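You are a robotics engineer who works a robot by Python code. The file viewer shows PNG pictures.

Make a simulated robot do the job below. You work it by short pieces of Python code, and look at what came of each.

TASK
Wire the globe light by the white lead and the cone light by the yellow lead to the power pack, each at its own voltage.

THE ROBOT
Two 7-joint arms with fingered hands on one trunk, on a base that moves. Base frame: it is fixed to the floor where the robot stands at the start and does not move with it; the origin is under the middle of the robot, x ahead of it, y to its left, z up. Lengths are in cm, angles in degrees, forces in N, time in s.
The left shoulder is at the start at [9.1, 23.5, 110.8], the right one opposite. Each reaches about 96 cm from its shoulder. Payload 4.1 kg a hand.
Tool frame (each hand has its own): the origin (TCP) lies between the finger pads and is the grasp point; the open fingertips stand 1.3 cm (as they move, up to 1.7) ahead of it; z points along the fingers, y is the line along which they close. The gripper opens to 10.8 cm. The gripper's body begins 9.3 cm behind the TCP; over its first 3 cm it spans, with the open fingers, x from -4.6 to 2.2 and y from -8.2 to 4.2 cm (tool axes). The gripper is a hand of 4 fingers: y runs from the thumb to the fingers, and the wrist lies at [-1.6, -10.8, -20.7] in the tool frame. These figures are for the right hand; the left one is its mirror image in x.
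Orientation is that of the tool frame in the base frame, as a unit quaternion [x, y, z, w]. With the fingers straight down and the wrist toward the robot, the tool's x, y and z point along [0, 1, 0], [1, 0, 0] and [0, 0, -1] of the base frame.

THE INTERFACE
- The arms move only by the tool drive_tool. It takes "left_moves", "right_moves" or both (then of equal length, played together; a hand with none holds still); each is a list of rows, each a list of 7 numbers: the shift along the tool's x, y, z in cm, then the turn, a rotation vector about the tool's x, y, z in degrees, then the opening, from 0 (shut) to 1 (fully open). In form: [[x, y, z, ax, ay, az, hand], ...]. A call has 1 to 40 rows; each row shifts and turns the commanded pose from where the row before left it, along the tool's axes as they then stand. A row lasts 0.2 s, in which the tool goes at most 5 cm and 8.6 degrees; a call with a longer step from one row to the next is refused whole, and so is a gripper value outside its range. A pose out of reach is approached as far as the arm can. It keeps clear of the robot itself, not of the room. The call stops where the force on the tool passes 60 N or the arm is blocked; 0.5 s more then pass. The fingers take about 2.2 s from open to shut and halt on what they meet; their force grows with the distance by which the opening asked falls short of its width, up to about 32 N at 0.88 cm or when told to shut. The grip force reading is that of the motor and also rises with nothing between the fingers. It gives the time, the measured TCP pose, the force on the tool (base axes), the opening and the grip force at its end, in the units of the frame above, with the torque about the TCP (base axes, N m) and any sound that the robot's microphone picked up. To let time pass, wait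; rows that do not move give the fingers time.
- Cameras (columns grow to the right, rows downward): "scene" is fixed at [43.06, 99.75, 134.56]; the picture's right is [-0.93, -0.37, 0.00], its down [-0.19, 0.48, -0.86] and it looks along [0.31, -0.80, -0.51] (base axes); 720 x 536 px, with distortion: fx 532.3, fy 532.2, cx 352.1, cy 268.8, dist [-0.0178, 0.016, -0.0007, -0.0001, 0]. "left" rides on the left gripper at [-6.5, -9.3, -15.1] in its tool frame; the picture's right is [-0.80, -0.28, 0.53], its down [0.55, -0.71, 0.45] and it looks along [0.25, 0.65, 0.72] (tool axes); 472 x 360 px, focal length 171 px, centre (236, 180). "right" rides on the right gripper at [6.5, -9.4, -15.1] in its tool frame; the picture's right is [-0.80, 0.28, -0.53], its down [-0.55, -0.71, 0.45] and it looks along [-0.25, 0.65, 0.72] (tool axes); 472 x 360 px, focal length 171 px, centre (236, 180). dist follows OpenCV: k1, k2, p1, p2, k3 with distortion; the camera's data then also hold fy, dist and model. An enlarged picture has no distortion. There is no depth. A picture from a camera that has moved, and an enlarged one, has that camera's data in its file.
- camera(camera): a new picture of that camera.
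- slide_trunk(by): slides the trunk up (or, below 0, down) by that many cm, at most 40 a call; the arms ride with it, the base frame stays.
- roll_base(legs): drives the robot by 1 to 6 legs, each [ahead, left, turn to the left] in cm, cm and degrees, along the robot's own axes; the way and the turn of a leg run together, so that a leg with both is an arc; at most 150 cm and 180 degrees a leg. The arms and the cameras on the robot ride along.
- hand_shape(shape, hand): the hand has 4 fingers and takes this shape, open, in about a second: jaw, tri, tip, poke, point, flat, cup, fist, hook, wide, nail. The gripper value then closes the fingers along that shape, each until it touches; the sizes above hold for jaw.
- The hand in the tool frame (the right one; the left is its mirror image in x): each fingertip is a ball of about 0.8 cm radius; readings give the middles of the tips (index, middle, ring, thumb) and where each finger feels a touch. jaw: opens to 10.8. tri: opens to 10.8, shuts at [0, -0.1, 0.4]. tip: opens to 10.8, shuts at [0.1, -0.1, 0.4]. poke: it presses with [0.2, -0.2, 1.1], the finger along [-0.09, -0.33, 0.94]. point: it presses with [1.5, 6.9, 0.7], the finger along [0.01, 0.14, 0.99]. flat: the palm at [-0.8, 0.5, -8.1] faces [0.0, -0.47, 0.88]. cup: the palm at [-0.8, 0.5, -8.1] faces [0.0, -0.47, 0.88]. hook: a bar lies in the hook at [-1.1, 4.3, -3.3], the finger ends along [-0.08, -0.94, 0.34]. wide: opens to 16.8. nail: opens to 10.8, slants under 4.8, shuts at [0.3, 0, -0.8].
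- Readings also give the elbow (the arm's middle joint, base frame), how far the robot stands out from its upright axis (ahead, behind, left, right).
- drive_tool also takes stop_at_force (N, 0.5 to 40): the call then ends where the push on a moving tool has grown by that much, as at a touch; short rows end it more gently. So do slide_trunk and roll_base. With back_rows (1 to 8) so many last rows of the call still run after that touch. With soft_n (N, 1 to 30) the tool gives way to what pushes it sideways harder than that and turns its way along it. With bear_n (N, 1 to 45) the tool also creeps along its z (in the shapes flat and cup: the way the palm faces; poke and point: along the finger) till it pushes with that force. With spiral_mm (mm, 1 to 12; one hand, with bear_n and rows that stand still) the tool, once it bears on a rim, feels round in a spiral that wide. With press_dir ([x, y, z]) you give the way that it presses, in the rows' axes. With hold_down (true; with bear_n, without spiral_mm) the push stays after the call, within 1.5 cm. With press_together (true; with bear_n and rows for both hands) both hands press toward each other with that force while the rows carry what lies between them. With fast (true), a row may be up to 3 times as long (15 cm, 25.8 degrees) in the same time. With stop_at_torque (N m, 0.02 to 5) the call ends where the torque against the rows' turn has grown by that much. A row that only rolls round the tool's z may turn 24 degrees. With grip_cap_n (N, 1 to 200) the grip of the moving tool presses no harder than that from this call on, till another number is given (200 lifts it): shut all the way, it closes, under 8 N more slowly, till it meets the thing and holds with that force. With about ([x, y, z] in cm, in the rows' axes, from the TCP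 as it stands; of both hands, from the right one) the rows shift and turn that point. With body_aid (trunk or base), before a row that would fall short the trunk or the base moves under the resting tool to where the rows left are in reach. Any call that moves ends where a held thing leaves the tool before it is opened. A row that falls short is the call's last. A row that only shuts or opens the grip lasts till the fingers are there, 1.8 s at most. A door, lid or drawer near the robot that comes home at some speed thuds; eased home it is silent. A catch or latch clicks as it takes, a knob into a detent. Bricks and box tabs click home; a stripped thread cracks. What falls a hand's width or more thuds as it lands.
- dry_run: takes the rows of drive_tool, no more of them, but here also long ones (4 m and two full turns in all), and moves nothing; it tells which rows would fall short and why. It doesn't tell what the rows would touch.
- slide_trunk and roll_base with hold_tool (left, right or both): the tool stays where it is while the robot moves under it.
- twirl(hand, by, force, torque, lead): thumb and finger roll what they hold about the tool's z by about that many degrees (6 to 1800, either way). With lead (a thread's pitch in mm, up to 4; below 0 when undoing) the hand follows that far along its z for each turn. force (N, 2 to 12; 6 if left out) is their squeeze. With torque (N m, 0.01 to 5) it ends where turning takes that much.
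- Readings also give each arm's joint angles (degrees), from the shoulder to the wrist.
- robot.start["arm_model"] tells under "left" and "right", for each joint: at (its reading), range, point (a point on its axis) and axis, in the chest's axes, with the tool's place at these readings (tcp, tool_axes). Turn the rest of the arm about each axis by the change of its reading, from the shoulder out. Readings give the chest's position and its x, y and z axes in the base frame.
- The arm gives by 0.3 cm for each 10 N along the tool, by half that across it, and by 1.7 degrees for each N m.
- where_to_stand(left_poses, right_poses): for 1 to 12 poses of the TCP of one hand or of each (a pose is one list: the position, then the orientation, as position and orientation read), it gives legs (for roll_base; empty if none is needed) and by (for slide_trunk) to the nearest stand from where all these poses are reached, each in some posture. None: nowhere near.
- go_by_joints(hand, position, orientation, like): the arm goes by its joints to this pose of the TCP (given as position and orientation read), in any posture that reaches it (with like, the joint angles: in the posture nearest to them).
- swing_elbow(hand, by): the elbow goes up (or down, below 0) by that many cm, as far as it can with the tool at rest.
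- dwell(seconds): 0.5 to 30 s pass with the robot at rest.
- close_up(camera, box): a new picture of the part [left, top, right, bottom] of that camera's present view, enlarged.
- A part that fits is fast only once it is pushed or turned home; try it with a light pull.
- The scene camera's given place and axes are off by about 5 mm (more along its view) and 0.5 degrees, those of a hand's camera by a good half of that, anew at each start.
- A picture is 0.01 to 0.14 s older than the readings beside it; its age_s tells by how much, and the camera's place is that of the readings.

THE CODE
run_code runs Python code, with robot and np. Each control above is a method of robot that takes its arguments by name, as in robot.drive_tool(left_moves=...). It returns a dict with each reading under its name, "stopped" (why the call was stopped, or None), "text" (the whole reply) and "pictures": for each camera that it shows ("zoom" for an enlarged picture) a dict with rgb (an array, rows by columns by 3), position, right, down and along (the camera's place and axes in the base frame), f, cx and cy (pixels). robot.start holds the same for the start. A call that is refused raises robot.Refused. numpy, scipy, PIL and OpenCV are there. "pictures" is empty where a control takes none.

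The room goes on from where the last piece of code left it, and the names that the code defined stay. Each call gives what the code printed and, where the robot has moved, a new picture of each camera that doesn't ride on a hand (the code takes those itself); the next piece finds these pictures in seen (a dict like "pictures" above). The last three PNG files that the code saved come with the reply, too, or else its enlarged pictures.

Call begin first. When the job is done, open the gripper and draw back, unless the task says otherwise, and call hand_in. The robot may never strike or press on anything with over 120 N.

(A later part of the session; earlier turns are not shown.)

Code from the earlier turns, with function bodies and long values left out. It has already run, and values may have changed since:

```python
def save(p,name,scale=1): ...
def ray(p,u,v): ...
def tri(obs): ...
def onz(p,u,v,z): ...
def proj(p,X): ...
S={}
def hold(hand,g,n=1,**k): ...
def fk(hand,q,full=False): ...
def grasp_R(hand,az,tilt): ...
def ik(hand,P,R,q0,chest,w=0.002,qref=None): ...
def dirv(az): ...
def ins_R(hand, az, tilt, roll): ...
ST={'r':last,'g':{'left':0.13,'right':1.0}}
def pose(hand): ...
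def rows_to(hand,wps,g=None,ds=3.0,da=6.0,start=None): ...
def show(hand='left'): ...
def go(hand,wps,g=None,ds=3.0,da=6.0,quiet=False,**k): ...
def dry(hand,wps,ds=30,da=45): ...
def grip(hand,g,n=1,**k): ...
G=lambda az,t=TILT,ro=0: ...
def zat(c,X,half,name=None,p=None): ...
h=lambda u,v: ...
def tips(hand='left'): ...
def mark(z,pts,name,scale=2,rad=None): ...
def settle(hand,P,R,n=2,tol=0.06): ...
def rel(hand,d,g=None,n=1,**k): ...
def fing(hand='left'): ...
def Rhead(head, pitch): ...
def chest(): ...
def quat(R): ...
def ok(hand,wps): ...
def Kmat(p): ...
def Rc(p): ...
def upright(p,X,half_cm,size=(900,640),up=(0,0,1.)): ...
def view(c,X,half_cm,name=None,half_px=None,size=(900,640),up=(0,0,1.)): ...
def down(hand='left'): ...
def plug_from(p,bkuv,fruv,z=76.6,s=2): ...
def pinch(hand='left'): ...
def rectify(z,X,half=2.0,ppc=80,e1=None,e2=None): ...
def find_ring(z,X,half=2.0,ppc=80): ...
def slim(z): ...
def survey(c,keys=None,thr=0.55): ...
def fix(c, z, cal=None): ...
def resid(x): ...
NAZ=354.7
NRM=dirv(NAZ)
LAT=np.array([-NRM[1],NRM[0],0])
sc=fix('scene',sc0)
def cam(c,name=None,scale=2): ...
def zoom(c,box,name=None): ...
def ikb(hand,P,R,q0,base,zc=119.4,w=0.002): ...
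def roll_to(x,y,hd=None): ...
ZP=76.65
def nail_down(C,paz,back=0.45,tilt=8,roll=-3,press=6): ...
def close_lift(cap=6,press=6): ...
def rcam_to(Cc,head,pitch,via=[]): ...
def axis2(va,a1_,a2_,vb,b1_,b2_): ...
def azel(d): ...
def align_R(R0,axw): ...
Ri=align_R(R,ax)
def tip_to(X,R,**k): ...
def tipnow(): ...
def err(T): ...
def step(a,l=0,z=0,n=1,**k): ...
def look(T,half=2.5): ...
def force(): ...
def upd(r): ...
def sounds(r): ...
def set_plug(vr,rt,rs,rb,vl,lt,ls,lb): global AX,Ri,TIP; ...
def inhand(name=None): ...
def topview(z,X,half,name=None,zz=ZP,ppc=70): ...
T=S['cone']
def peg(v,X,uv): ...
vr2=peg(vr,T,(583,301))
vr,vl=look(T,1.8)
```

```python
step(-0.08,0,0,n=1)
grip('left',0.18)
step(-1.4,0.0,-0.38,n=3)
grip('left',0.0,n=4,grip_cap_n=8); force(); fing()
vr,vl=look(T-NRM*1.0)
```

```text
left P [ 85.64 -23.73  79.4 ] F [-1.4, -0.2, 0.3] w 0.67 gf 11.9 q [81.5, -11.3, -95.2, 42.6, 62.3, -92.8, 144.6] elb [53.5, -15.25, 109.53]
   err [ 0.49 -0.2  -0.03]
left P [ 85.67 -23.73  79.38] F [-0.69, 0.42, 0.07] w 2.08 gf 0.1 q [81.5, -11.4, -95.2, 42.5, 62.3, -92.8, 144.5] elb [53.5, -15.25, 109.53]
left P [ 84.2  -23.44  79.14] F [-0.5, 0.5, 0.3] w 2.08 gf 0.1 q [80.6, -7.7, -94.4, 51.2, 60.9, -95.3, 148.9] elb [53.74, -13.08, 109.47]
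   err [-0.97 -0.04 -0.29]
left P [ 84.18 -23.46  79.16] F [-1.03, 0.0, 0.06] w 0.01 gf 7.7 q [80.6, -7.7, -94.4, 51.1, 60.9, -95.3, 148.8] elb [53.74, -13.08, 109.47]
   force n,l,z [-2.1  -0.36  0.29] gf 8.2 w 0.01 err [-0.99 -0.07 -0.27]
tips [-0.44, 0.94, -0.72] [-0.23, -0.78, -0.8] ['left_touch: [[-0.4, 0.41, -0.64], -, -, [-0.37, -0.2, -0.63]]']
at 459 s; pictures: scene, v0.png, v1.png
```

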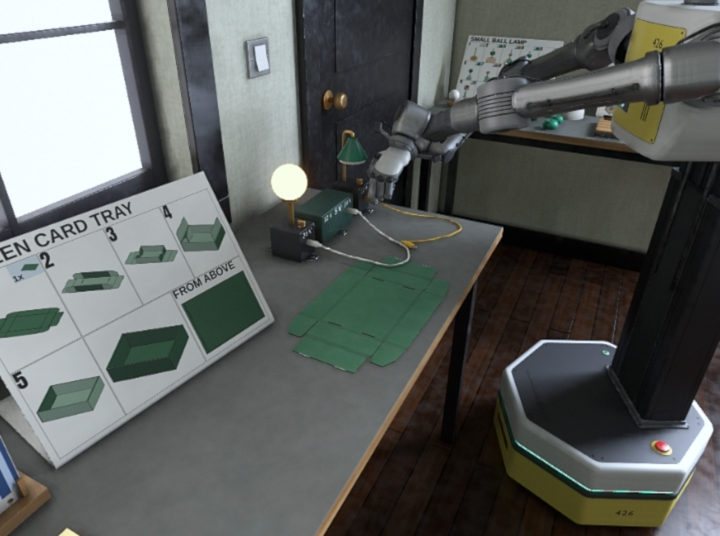

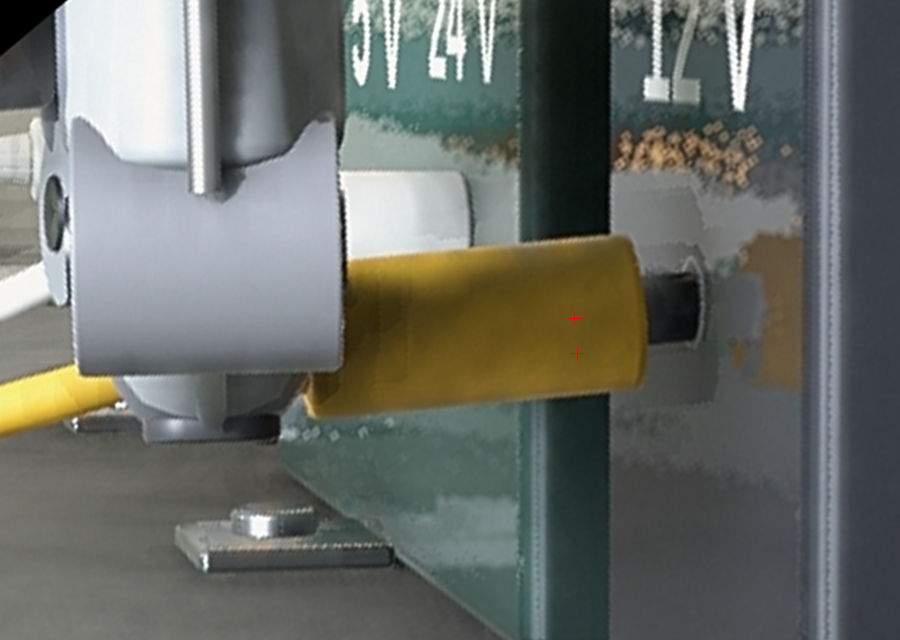

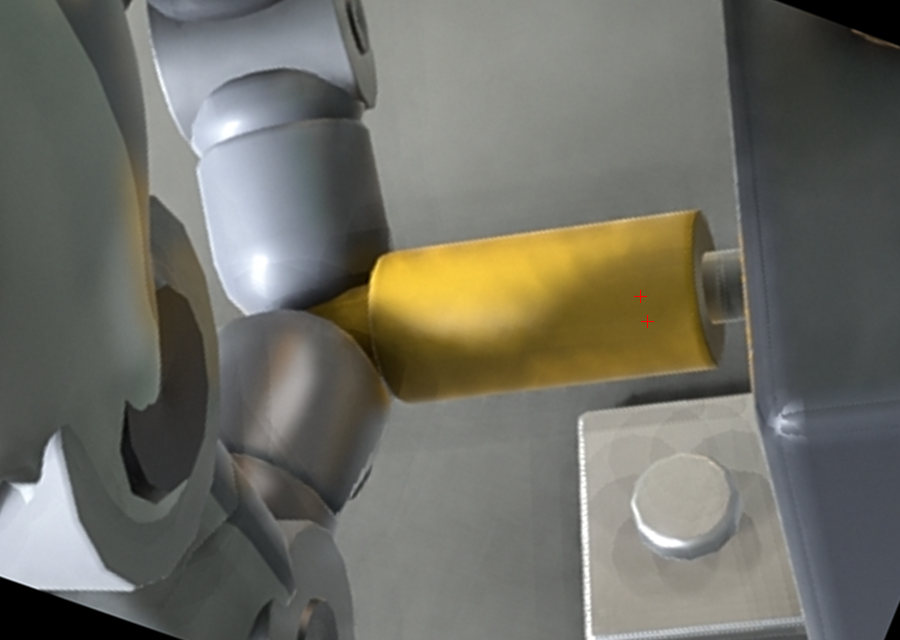

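```python
grip('left',0.12)
step(0,0,-0.17,n=2)
grip('left',0.0,n=3,grip_cap_n=8); fing()
grip('left',0.0,n=3,grip_cap_n=16)
step(0,0,0.3,n=3); force(); fing()
vr,vl=look(T-NRM*1.0)
```

```text
left P [ 84.23 -23.46  79.16] F [-0.88, 0.03, -0.13] w 1.45 gf 0.0 q [80.6, -7.8, -94.4, 51.0, 61.0, -95.3, 148.8] elb [53.92, -13.08, 109.55]
left P [ 84.19 -23.53  79.04] F [-0.4, 0.6, 0.2] w 1.38 gf 0.0 q [80.5, -8.0, -94.5, 50.7, 60.9, -95.2, 148.7] elb [53.93, -13.3, 109.52]
   err [-0.97 -0.14 -0.39]
left P [ 84.16 -23.52  79.04] F [-0.73, -0.04, -0.08] w 0.0 gf 7.4 q [80.5, -7.9, -94.5, 50.8, 60.9, -95.2, 148.8] elb [53.63, -13.24, 109.61]
tips [-0.35, 0.83, -0.66] [-0.22, -0.9, -0.92] ['left_touch: [[-0.4, 0.27, -0.74], -, -, [-0.25, -0.25, -0.84]]']
left P [ 84.1  -23.57  78.88] F [-2.6, 0.37, 0.04] w 0.0 gf 15.7 q [80.4, -8.0, -94.5, 50.8, 60.9, -95.2, 148.9] elb [53.77, -12.94, 109.4]
left P [ 83.99 -23.37  79.22] F [-2.6, 1.9, -0.5] w 0.0 gf 16.4 q [80.5, -7.6, -94.3, 51.4, 60.9, -95.5, 149.0] elb [54.03, -12.87, 109.64]
   err [-1.19  0.01 -0.22]
   force n,l,z [-3.11  0.62 -0.69] gf 16.0 w 0.0 err [-1.19  0.01 -0.22]
tips [-0.51, 0.91, -0.71] [-0.23, -0.87, -0.91] ['left_touch: [[-0.49, 0.35, -0.72], -, -, [-0.31, -0.17, -0.84]]']
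at 465 s; pictures: scene, v0.png, v1.png
```

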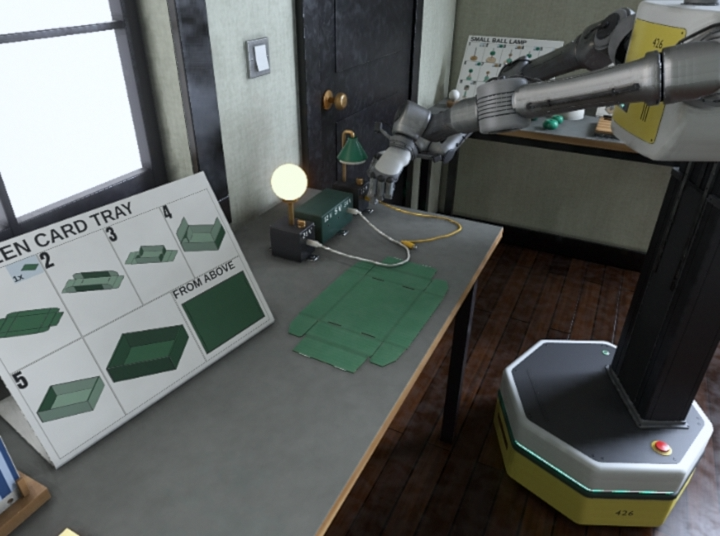

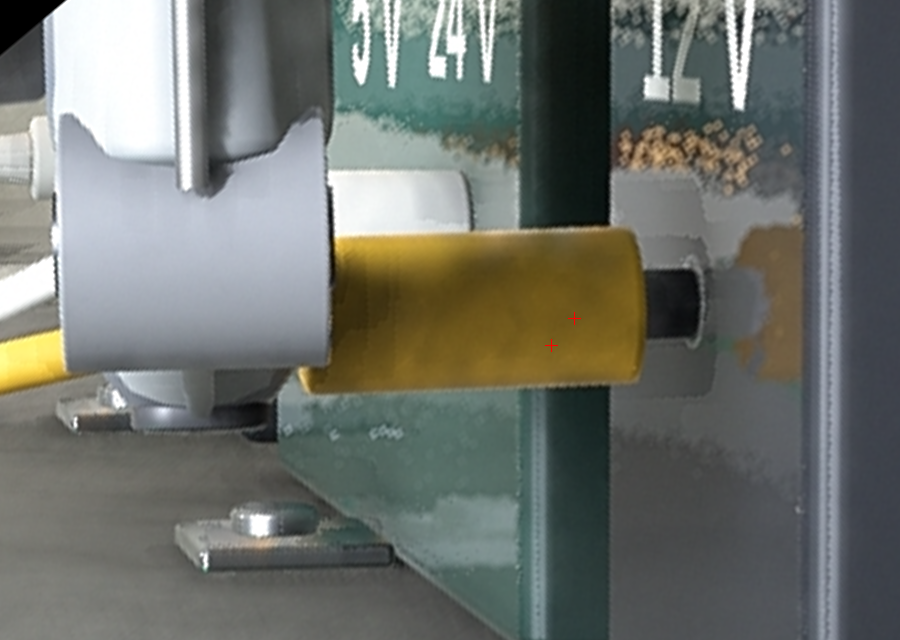

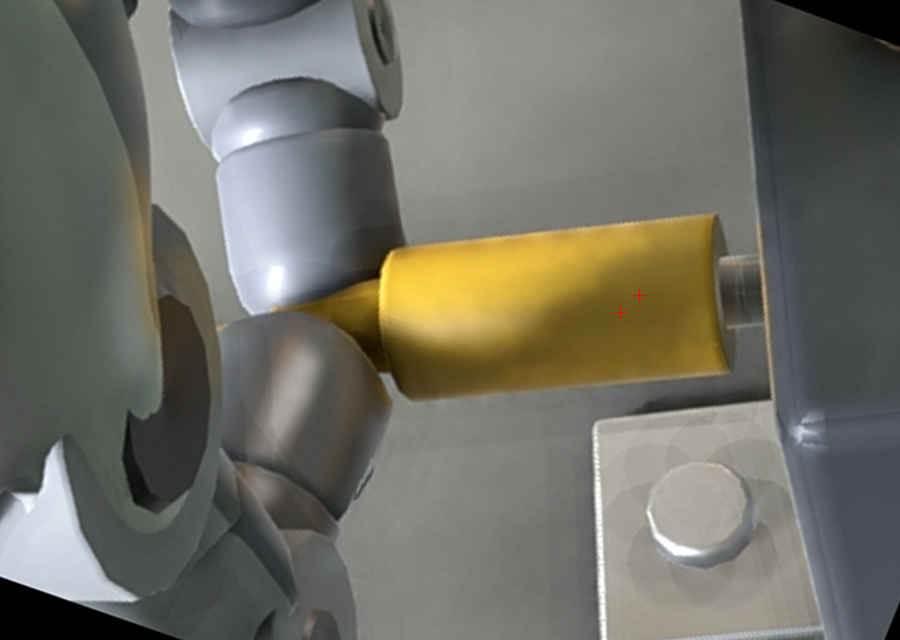

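```python
r=step(1.05,0,0.05,n=13,stop_at_force=14); force(); fing()
vr,vl=look(T-NRM*1.0)
```

```text
>>> heard: snap
left P [ 84.82 -23.54  79.15] F [-15.6, 0.8, 1.4] w 0.0 gf 16.3 q [80.7, -10.1, -94.6, 45.8, 61.2, -93.9, 146.2] elb [53.62, -14.78, 109.49]
   err [-0.34 -0.08 -0.28]
   force n,l,z [-15.79  -0.22   1.15] gf 15.7 w 0.0 err [-0.34 -0.08 -0.29]
tips [-0.51, 0.91, -0.71] [-0.23, -0.87, -0.91] ['left_touch: [[-0.49, 0.42, -0.71], -, -, [-0.35, -0.21, -0.87]]']
at 468 s; pictures: scene, v0.png, v1.png
```

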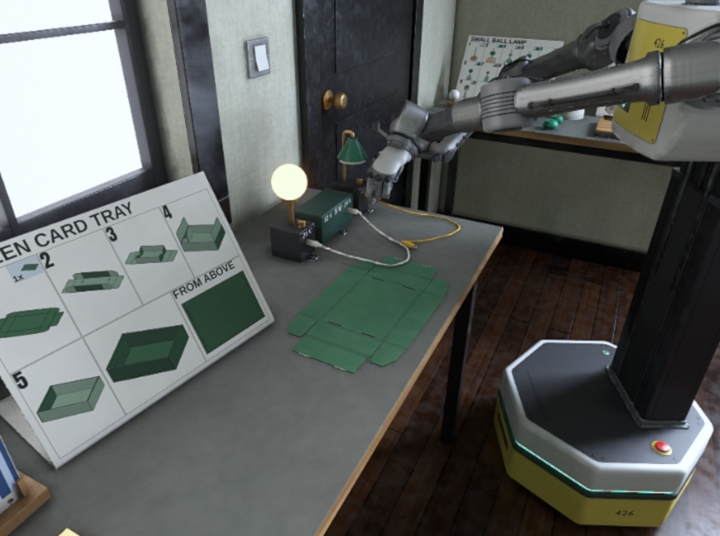

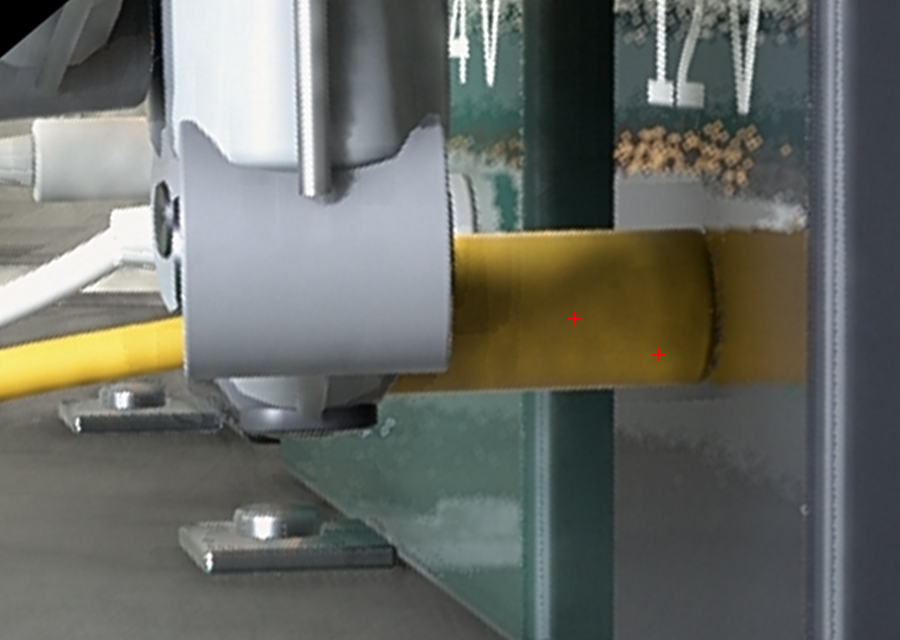

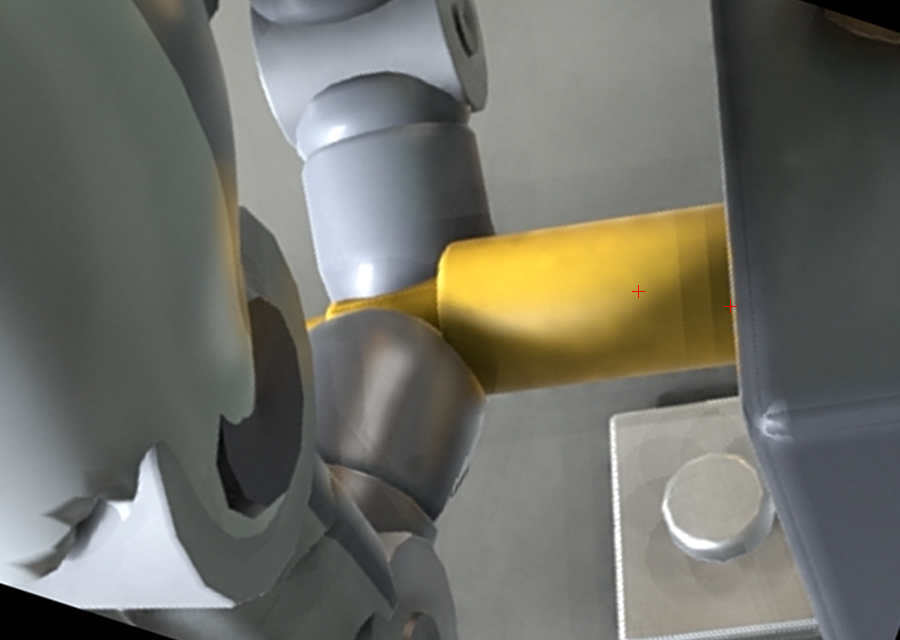

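```python
step(-0.55,0,0,n=4); force()
grip('left',0.2)
step(-1.2,0,3,n=3); step(-6,0,5,n=3)
A=onz(sc,408,243,ZP); print(A)
wp=[([72,-12,90],G(300,8)),([70,-9,88],G(255,8))]
if ok('left',wp): go('left',wp)
upd(robot.swing_elbow(hand='left',by=-15)); show()
p=cam('left','l.png')
view('scene',A,8,'v0.png');
```

```text
left P [ 84.65 -23.51  79.29] F [-1.4, -1.2, -0.6] w 0.0 gf 16.1 q [80.7, -8.8, -94.2, 48.6, 60.8, -94.8, 147.5] elb [53.83, -13.86, 109.66]
   err [-0.52 -0.07 -0.14]
   force n,l,z [-0.35 -0.55 -0.72] gf 15.8 w 0.0 err [-0.52 -0.07 -0.14]
left P [ 84.63 -23.5   79.31] F [0.11, -0.16, -0.07] w 2.31 gf 0.1 q [80.7, -8.8, -94.2, 48.6, 60.8, -94.8, 147.4] elb [53.83, -13.86, 109.66]
left P [ 83.31 -23.33  82.32] F [-0.1, -0.4, -0.1] w 2.17 gf 0.0 q [84.2, -3.4, -93.9, 60.4, 64.3, -98.3, 152.6] elb [54.85, -10.73, 112.19]
   err [-1.87 -0.02  2.89]
left P [ 77.34 -22.93  87.14] F [1.2, 0.9, 0.5] w 2.17 gf 0.0 q [87.5, 6.4, -91.1, 84.8, 69.1, -106.4, 165.1] elb [55.25, -5.2, 116.64]
   err [-7.85 -0.17  7.71]
[71.66 -9.66 76.65]
left P [70.05 -9.03 87.99] F [-0.1, 0.0, -0.2] w 2.16 gf 0.0 q [86.1, 53.6, -110.7, 118.9, 29.6, -32.3, 89.0] elb [41.03, 21.39, 124.13]
left P [70.04 -9.05 88.02] F [1.1, 0.8, -0.6] w 2.16 gf 0.0 q [58.6, 51.0, -73.7, 120.5, 42.9, -54.3, 58.9] elb [36.83, 23.06, 110.23]
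at 480 s; pictures: scene, l.png, v0.png
```

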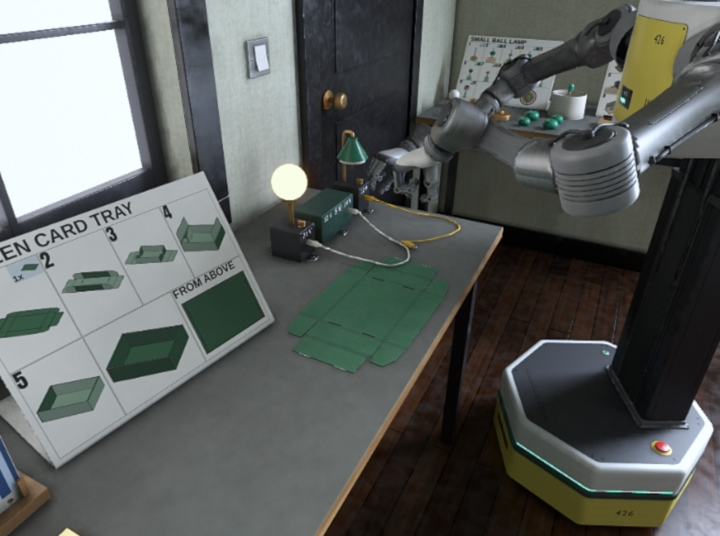

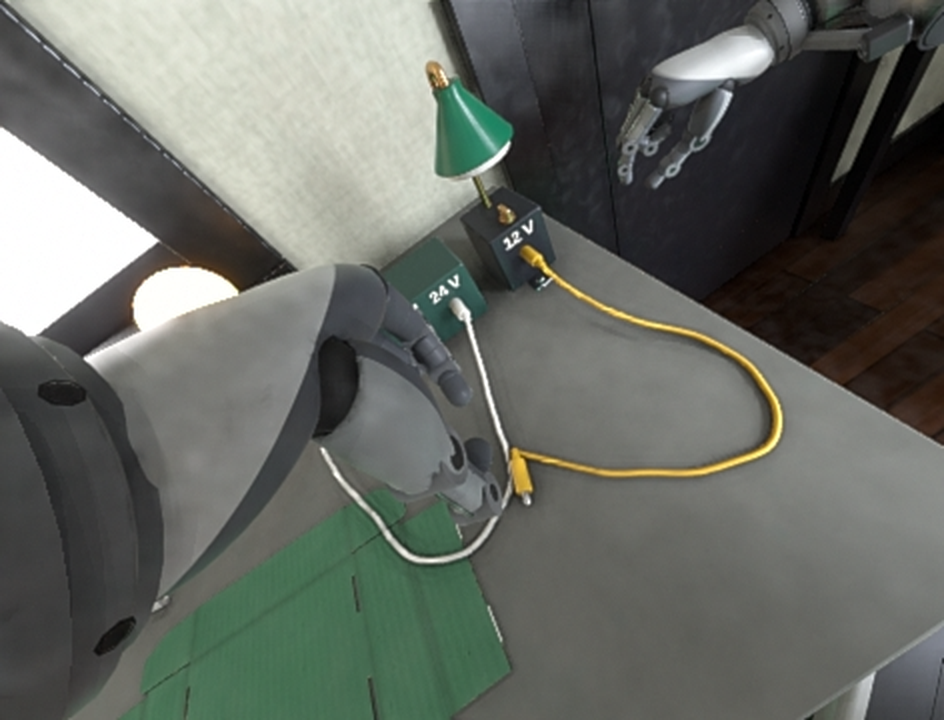

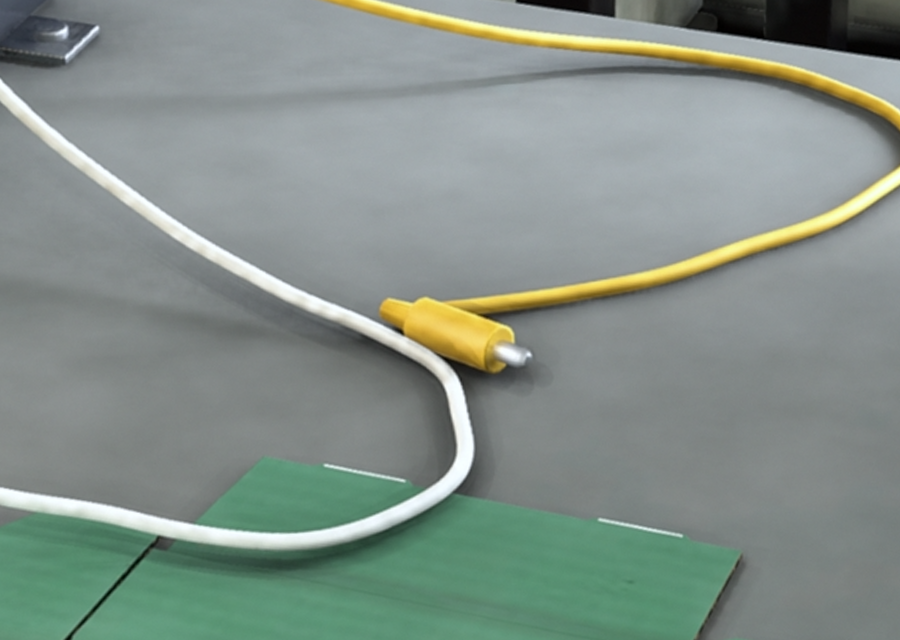

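```python
A=np.array([71.3,-9.5,ZP]); aaz=162
Rg=G(aaz,8,-2); Ph=A+Rg[:,1]*5+dirv(aaz)*0.0+[0,0,6]
wp=[([69,-11,87],G(205,8)),(Ph,Rg)]
if ok('left',wp+[(A+[0,0,-0.6],Rg)]): go('left',wp)
upd(robot.dwell(seconds=0.5))
a1=zat('left',A,55,'a1.png')
bk=topview(a1,A,5,'t.png',ppc=80)
```

```text
left P [ 69.77 -14.18  82.81] F [0.3, -0.7, 0.2] w 2.16 gf 0.2 q [70.7, 30.1, -72.1, 81.0, 116.0, -75.1, -68.8] elb [48.35, 12.07, 111.27]
at 484 s; pictures: scene, a1.png, t.png
```

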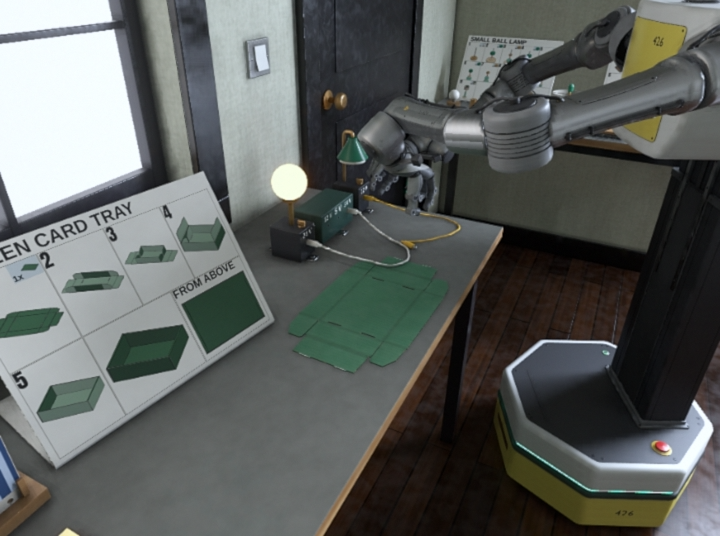

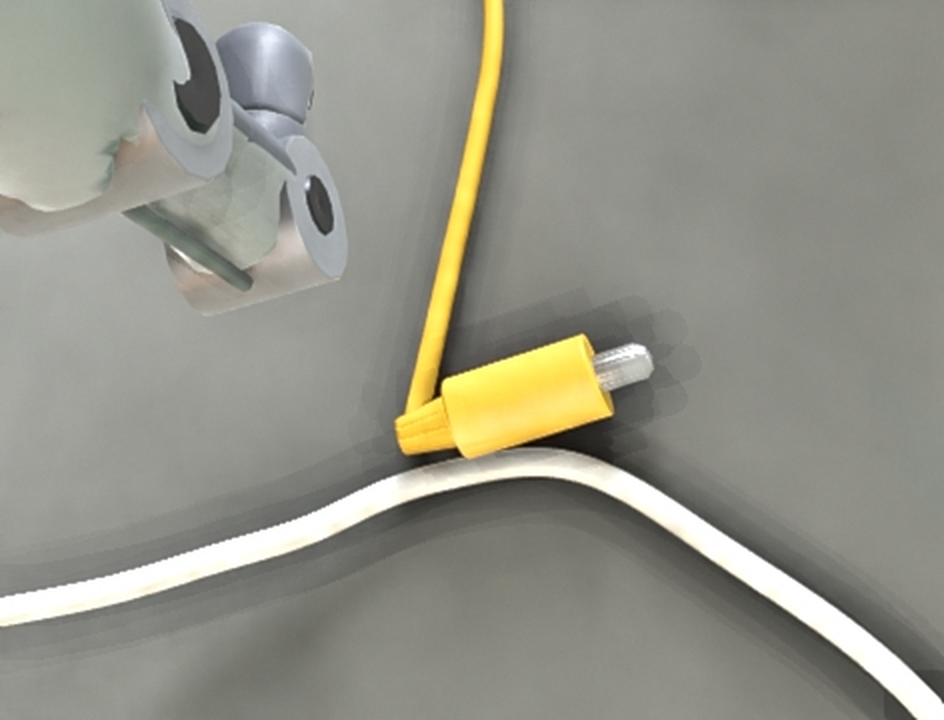

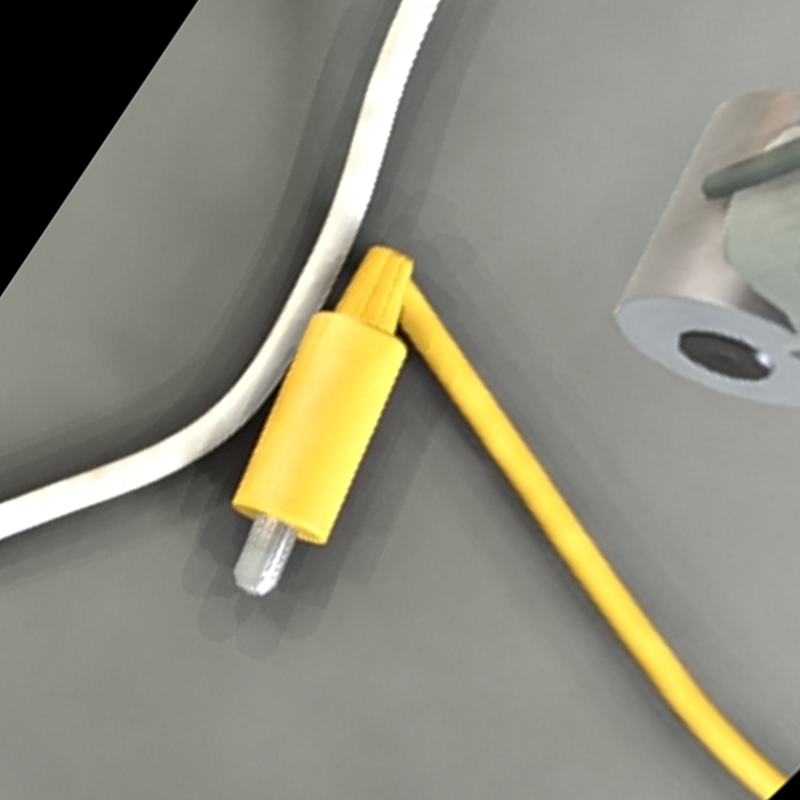

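```python
C=bk(322,426); paz=157.6; print(C); pd=dirv(paz)
grip('left',0.12)
nail_down(C,paz,back=-2.0,tilt=8,roll=-2,press=3)
b1=zat('left',C+pd*1.5,45); mark(b1,tips()[[0,3]],'b1.png',rad=0.8)
grip('left',0.0,n=3,grip_cap_n=5); fing()
b2=zat('left',C+pd*1.5,45); mark(b2,tips()[[0,3]],'b2.png',rad=0.8)
```

```text
[70.97 -8.53 76.65]
left P [ 69.78 -14.15  82.8 ] F [0.21, -0.08, 0.13] w 1.37 gf 0.0 q [70.7, 30.1, -72.2, 81.1, 115.9, -75.1, -68.6] elb [48.4, 12.17, 111.14]
STOPPED: stopped in row 7 (left hand): the force on the tool changed by as much as was asked; the c
left P [69.27 -7.99 76.01] F [-0.5, -0.6, 1.7] w 1.37 gf 0.0 q [66.1, 29.3, -73.7, 71.1, 114.6, -79.4, -83.6] elb [47.38, 11.77, 108.34]
left P [69.29 -8.01 75.98] F [-0.63, 0.01, 2.55] w 1.4 gf 0.1 q [66.1, 29.1, -73.7, 70.9, 114.5, -79.4, -83.6] elb [47.38, 11.77, 108.34]
tips [-0.19, 1.45, -0.75] [-0.14, -1.5, -0.84] []
left P [69.3  -7.97 75.98] F [0.38, 1.25, 2.81] w 0.01 gf 5.4 q [66.1, 29.2, -73.7, 70.8, 114.6, -79.4, -83.7] elb [47.38, 11.77, 108.34]
tips [-0.27, 0.7, -0.82] [-0.14, -0.86, -0.9] ['left_touch: [[-0.14, 0.19, -0.56], -, -, [-0.12, -0.3, -0.63]]']
at 492 s; pictures: scene, b1.png, b2.png
```

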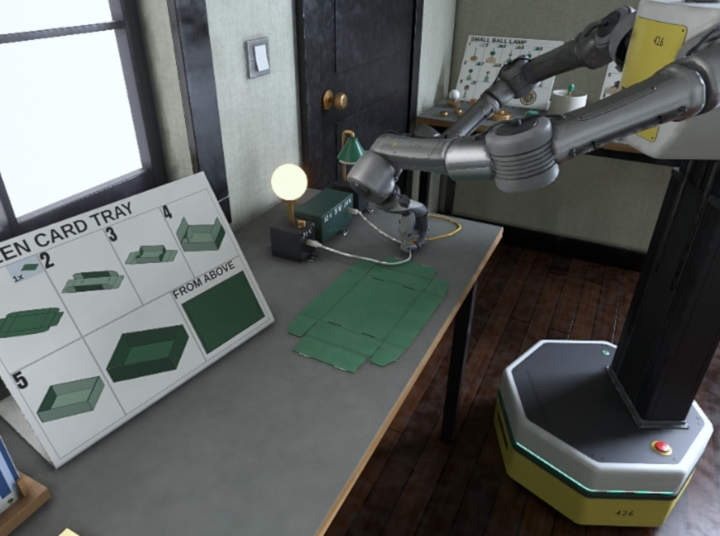

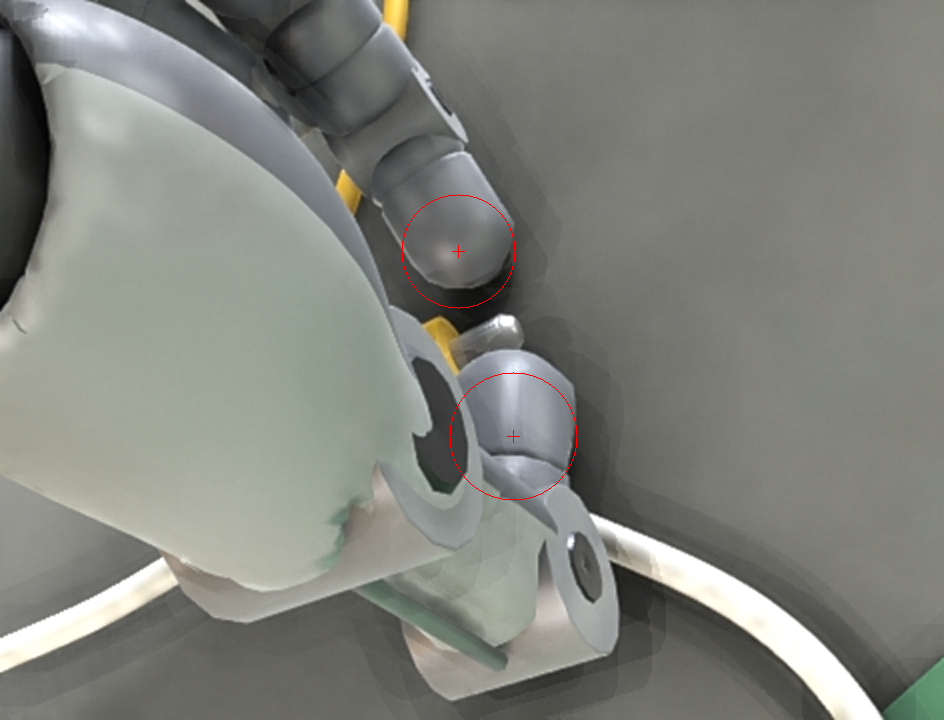

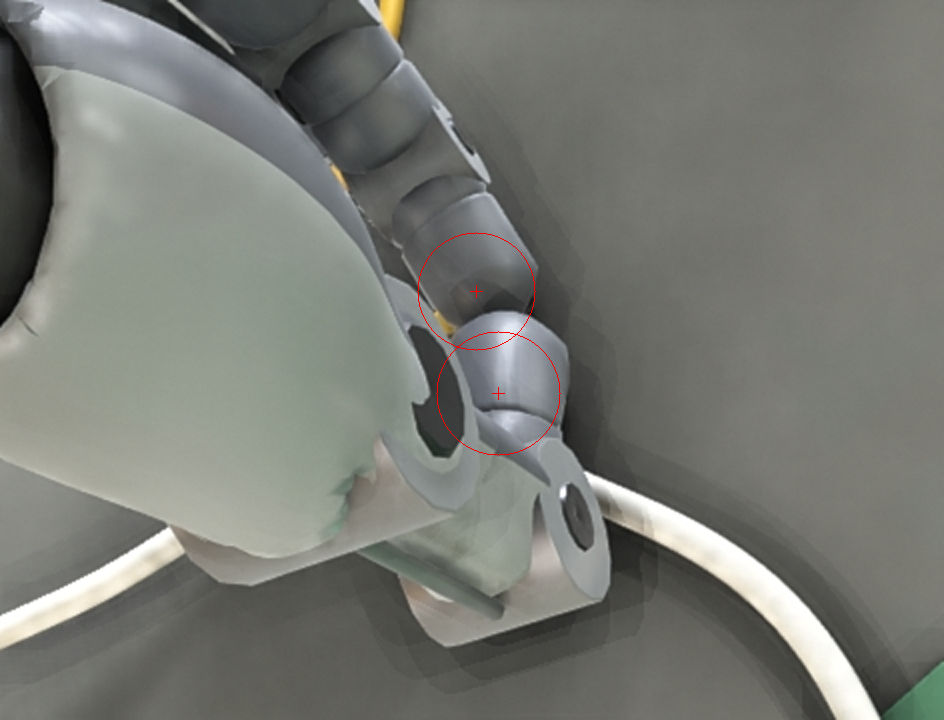

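```python
rel('left',[0,0,0.45],n=3); fing()
r=rel('left',[-6.0,-1.5,0],n=12); fing()
rel('left',[0,0,-0.6],n=6,stop_at_force=2.5)
grip('left',0.14)
P,R=pose('left'); rel('left',[0,0,2.5],n=2); rel('left',R[:,1]*4.5-pd*1.5+[0,0,3.5],n=3)
upd(robot.dwell(seconds=0.5))
A=C+[-6,-1.5,0]
a1=zat('left',A,50,'a1.png')
bk=topview(a1,A,5,'t.png',ppc=80)
```

```text
left P [69.29 -8.09 76.33] F [-0.2, -0.2, 0.6] w 0.01 gf 5.2 q [66.2, 29.4, -73.5, 71.3, 114.7, -79.6, -83.4] elb [47.29, 12.52, 108.09]
tips [-0.27, 0.7, -0.82] [-0.26, -0.86, -0.92] ['left_touch: [[0.03, 0.19, -0.23], -, -, [-0.02, -0.17, -0.4]]']
left P [63.2  -9.6  76.54] F [0.4, -0.1, -0.6] w 0.01 gf 4.7 q [63.2, 36.7, -75.4, 89.6, 112.2, -72.7, -74.6] elb [43.83, 16.18, 108.08]
tips [-0.27, 0.7, -0.82] [-0.26, -0.86, -0.92] ['left_touch: [[0.01, 0.24, -0.24], -, -, [-0.03, -0.13, -0.21]]']
STOPPED: stopped in row 6 (left hand): the force on the tool changed by as much as was asked; the c
left P [63.27 -9.46 76.14] F [0.0, 0.3, 0.2] w 0.01 gf 4.8 q [62.9, 36.5, -75.5, 89.1, 112.0, -72.8, -75.0] elb [43.85, 16.24, 108.28]
left P [63.27 -9.46 76.13] F [-0.17, 0.04, 0.25] w 1.55 gf 0.1 q [62.8, 36.5, -75.5, 89.1, 112.0, -72.7, -75.0] elb [43.69, 16.17, 108.18]
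left P [63.22 -9.66 78.58] F [0.2, 0.8, 0.5] w 1.55 gf 0.1 q [64.6, 38.3, -74.1, 92.5, 113.2, -73.8, -72.3] elb [43.6, 16.93, 108.95]
left P [ 63.1  -14.36  82.22] F [0.0, 0.0, -1.0] w 1.55 gf 0.1 q [67.9, 36.4, -73.6, 97.2, 113.5, -72.1, -64.5] elb [45.61, 15.61, 110.37]
at 502 s; pictures: scene, a1.png, t.png
```

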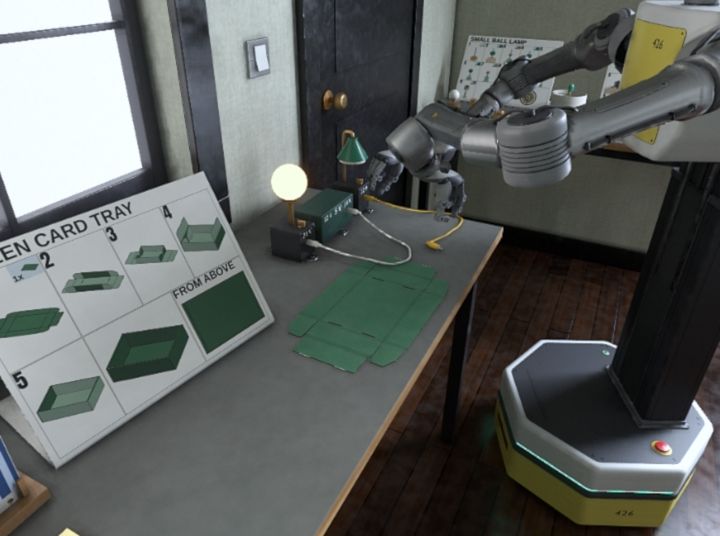

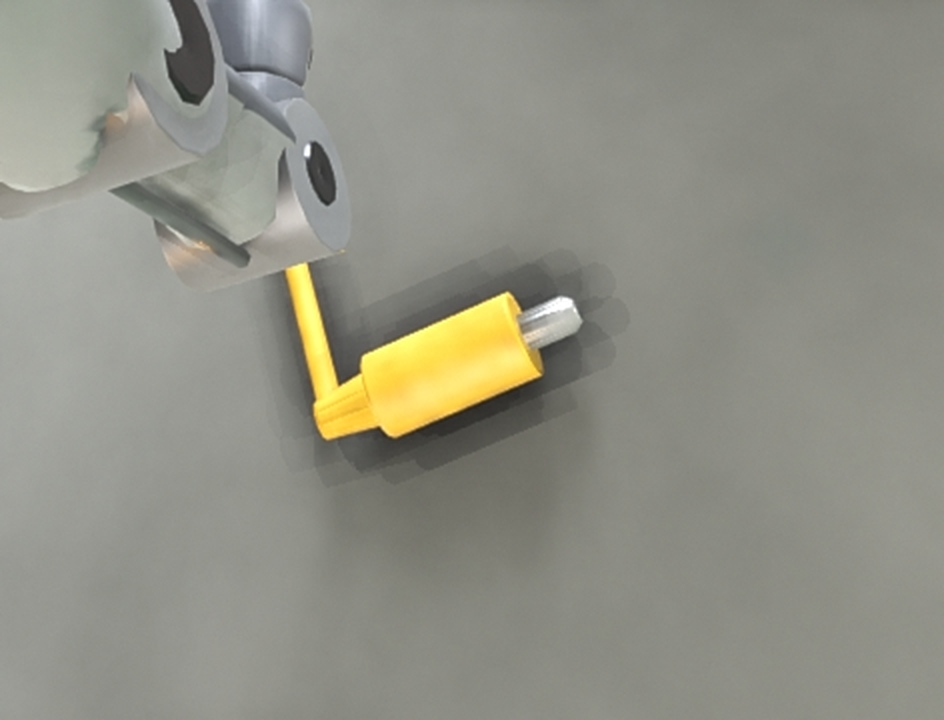

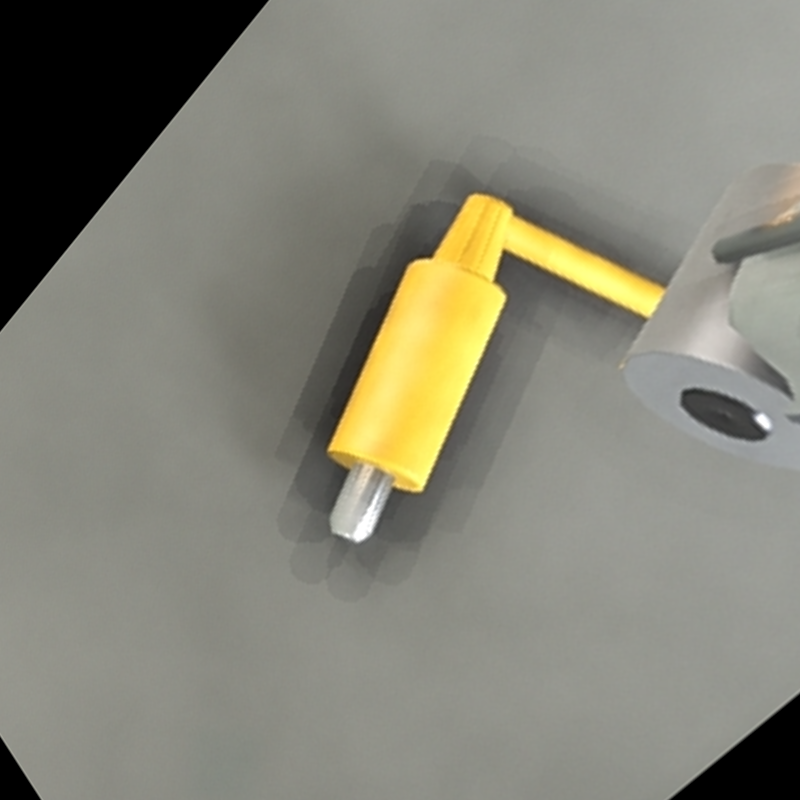

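```python
b_,f_=bk(459,276),bk(376,472); C=(b_+f_)/2; paz=azel((f_-b_)/np.linalg.norm(f_-b_))[0]; print(C,paz,np.linalg.norm(f_-b_))
grip('left',0.2)
nail_down(C,paz,back=0.35,tilt=8,roll=-2)
b1=zat('left',C,40); mark(b1,tips()[[0,3]],'b1.png',rad=0.8)
r=close_lift()
if not r['stopped'] and r['left_gripper_width']>0.6:
    grip('left',0.0,n=3,grip_cap_n=8); fing()
    wp=[([65,-12,83],G(160,8)),([66,-14,90],G(175,8))]
    if ok('left',wp): go('left',wp,ds=1.2,da=3); fing()
inhand('b2.png'); view('scene',[68,-14,83],10,'v0.png');
```

```text
[ 65.29 -10.26  76.65] 157.0 2.6606214029808926
left P [ 63.09 -14.35  82.19] F [-0.03, -0.18, 0.18] w 2.09 gf 0.0 q [67.9, 36.4, -73.7, 97.2, 113.6, -72.1, -64.7] elb [45.61, 15.61, 110.37]
left P [ 65.65 -10.27  76.68] F [-0.7, 1.0, -0.3] w 2.12 gf 0.1 q [64.2, 33.5, -73.4, 84.6, 112.4, -75.5, -75.9] elb [45.42, 14.13, 107.65]
STOPPED: stopped in row 9 (left hand): the force on the tool changed by as much as was asked; the c
left P [ 65.64 -10.25  75.99] F [0.2, 0.2, 0.0] w 2.25 gf 0.0 q [64.4, 33.2, -74.6, 83.9, 112.8, -74.6, -76.8] elb [45.35, 14.24, 107.65]
left P [ 65.68 -10.24  75.97] F [-0.32, 1.01, 5.75] w 2.12 gf 0.1 q [64.3, 33.1, -74.5, 83.6, 112.7, -74.7, -76.9] elb [45.24, 14.18, 107.3]
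tips [-0.17, 1.82, -0.74] [0.01, -1.92, -0.86] ['left_touch: [[-0.18, 1.53, 0.15], -, -, [0.4, -1.37, -0.13]]']
left P [ 65.58 -10.32  76.  ] F [-0.37, -0.04, 5.52] w 1.2 gf 6.3 q [64.2, 33.0, -74.4, 83.5, 112.7, -74.7, -77.0] elb [45.48, 14.14, 106.93]
tips [-0.32, 1.2, -0.74] [-0.12, -1.28, -0.94] ['left_touch: [[-0.29, 0.78, -0.44], -, -, [0.02, -1.01, -0.41]]']
left P [ 65.59 -10.41  76.94] F [-0.2, -0.1, -1.0] w 0.98 gf 5.9 q [64.7, 33.9, -73.9, 85.0, 113.0, -75.1, -75.9] elb [45.57, 14.49, 108.11]
tips [-0.27, 1.05, -0.71] [-0.17, -1.3, -0.9] ['left_touch: [[-0.23, 0.57, -0.8], -, -, [-0.1, -0.62, -0.69]]']
left P [ 65.58 -10.42  76.92] F [-0.17, 0.0, 0.02] w 0.7 gf 7.8 q [64.7, 33.9, -73.9, 85.0, 113.0, -75.1, -75.9] elb [45.57, 14.49, 108.11]
tips [-0.34, 1.05, -0.72] [-0.21, -1.24, -0.92] ['left_touch: [[-0.18, 0.64, -0.62], -, -, [-0.07, -0.6, -0.66]]']
left P [ 65.8  -14.    89.99] F [-0.4, -1.3, -0.3] w 0.79 gf 8.2 q [72.9, 41.9, -70.5, 102.3, 113.4, -66.1, -45.5] elb [44.58, 17.94, 115.43]
tips [-0.34, 1.02, -0.81] [-0.21, -1.24, -0.92] ['left_touch: [[-0.13, 0.56, -0.63], -, -, [-0.11, -0.6, -0.71]]']
at 516 s; pictures: scene, b1.png, b2.png, v0.png
```

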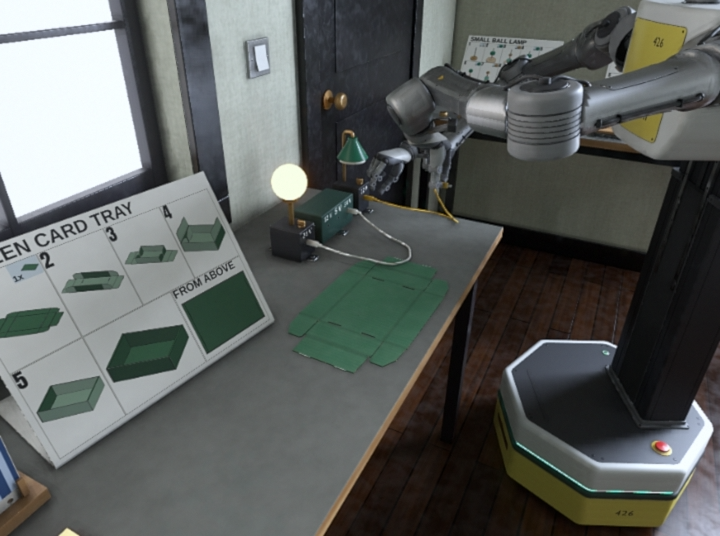

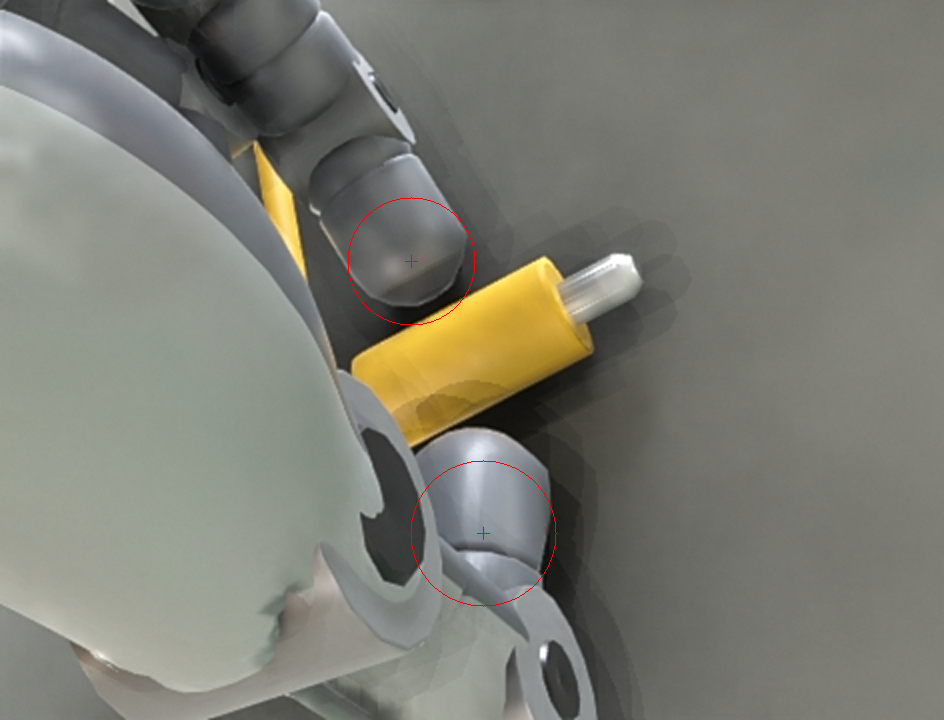

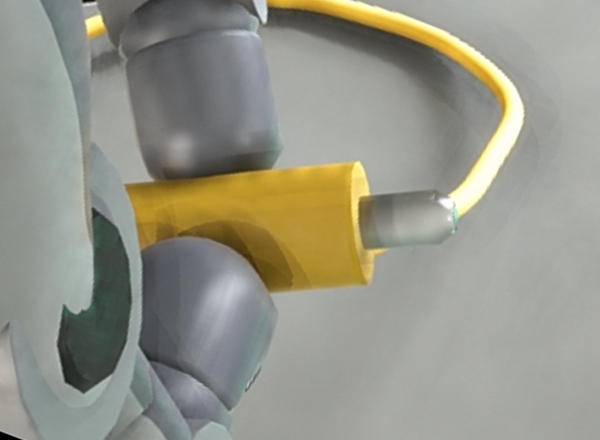

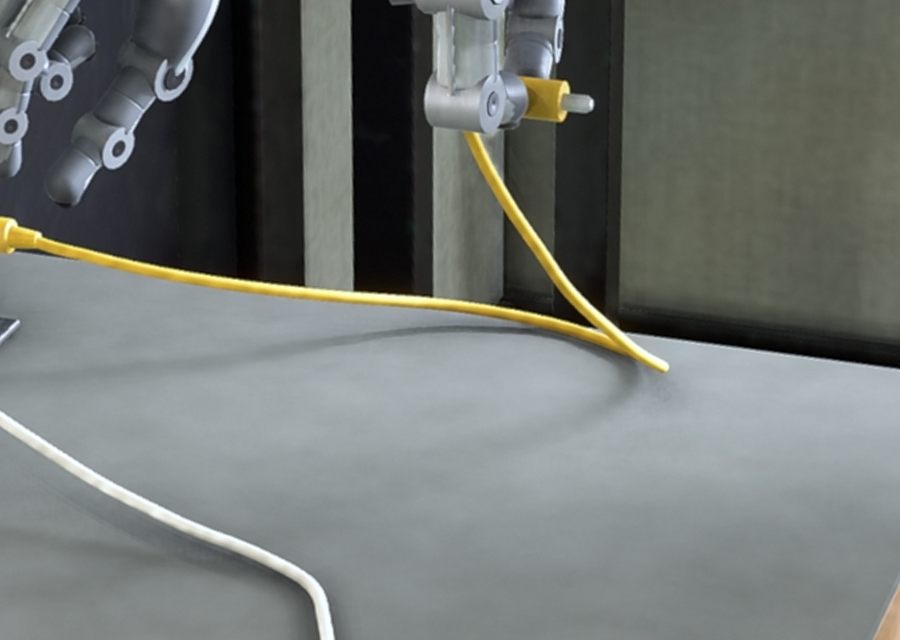

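```python
T=S['p12']; R0=G(NAZ+1,8,0)
wp=[([67,-14,91],G(235,8)),([70,-11,91],G(295,8)),([75,-7,88],G(345,8))]
wp2=[(T-10*NRM+[0,0,1.5],R0),(T-8*NRM+[0,0,-0.8],R0)]
if ok('left',wp+wp2+[(T-2*NRM+[0,0,-0.8],R0)]):
    r=go('left',wp,ds=1.2,da=3.5); fing()
    view('scene',[72,-11,83],12,'s.png')
    if ST['r']['left_gripper_width']>0.5:
        go('left',wp2,ds=1.0,da=3); fing()
        upd(robot.dwell(seconds=0.5))
        Xp=tips()[[0,3]].mean(0)
        vr=view('right',Xp+NRM*1.2,2.5,'v0.png')
        vl=view('left',Xp+NRM*1.2,2.2,'v1.png',up=LAT)
```

```text
left P [75.28 -6.97 88.21] F [0.2, -0.3, 0.3] w 0.78 gf 8.2 q [67.4, 28.5, -76.0, 105.4, 42.1, -112.5, 141.6] elb [47.87, 11.47, 108.2]
tips [-0.42, 0.99, -0.79] [-0.21, -1.24, -0.92] ['left_touch: [[-0.33, 0.51, -0.59], -, -, [-0.16, -0.64, -0.72]]']
left P [81.95 -3.73 79.36] F [0.0, -0.7, 0.5] w 0.78 gf 8.3 q [67.9, 20.3, -82.7, 78.2, 42.9, -98.8, 143.8] elb [49.45, 6.79, 106.19]
tips [-0.42, 0.97, -0.85] [-0.21, -1.24, -0.92] ['left_touch: [[-0.32, 0.66, -0.62], -, -, [-0.28, -0.61, -0.67]]']
at 531 s; pictures: scene, s.png, v0.png, v1.png
```

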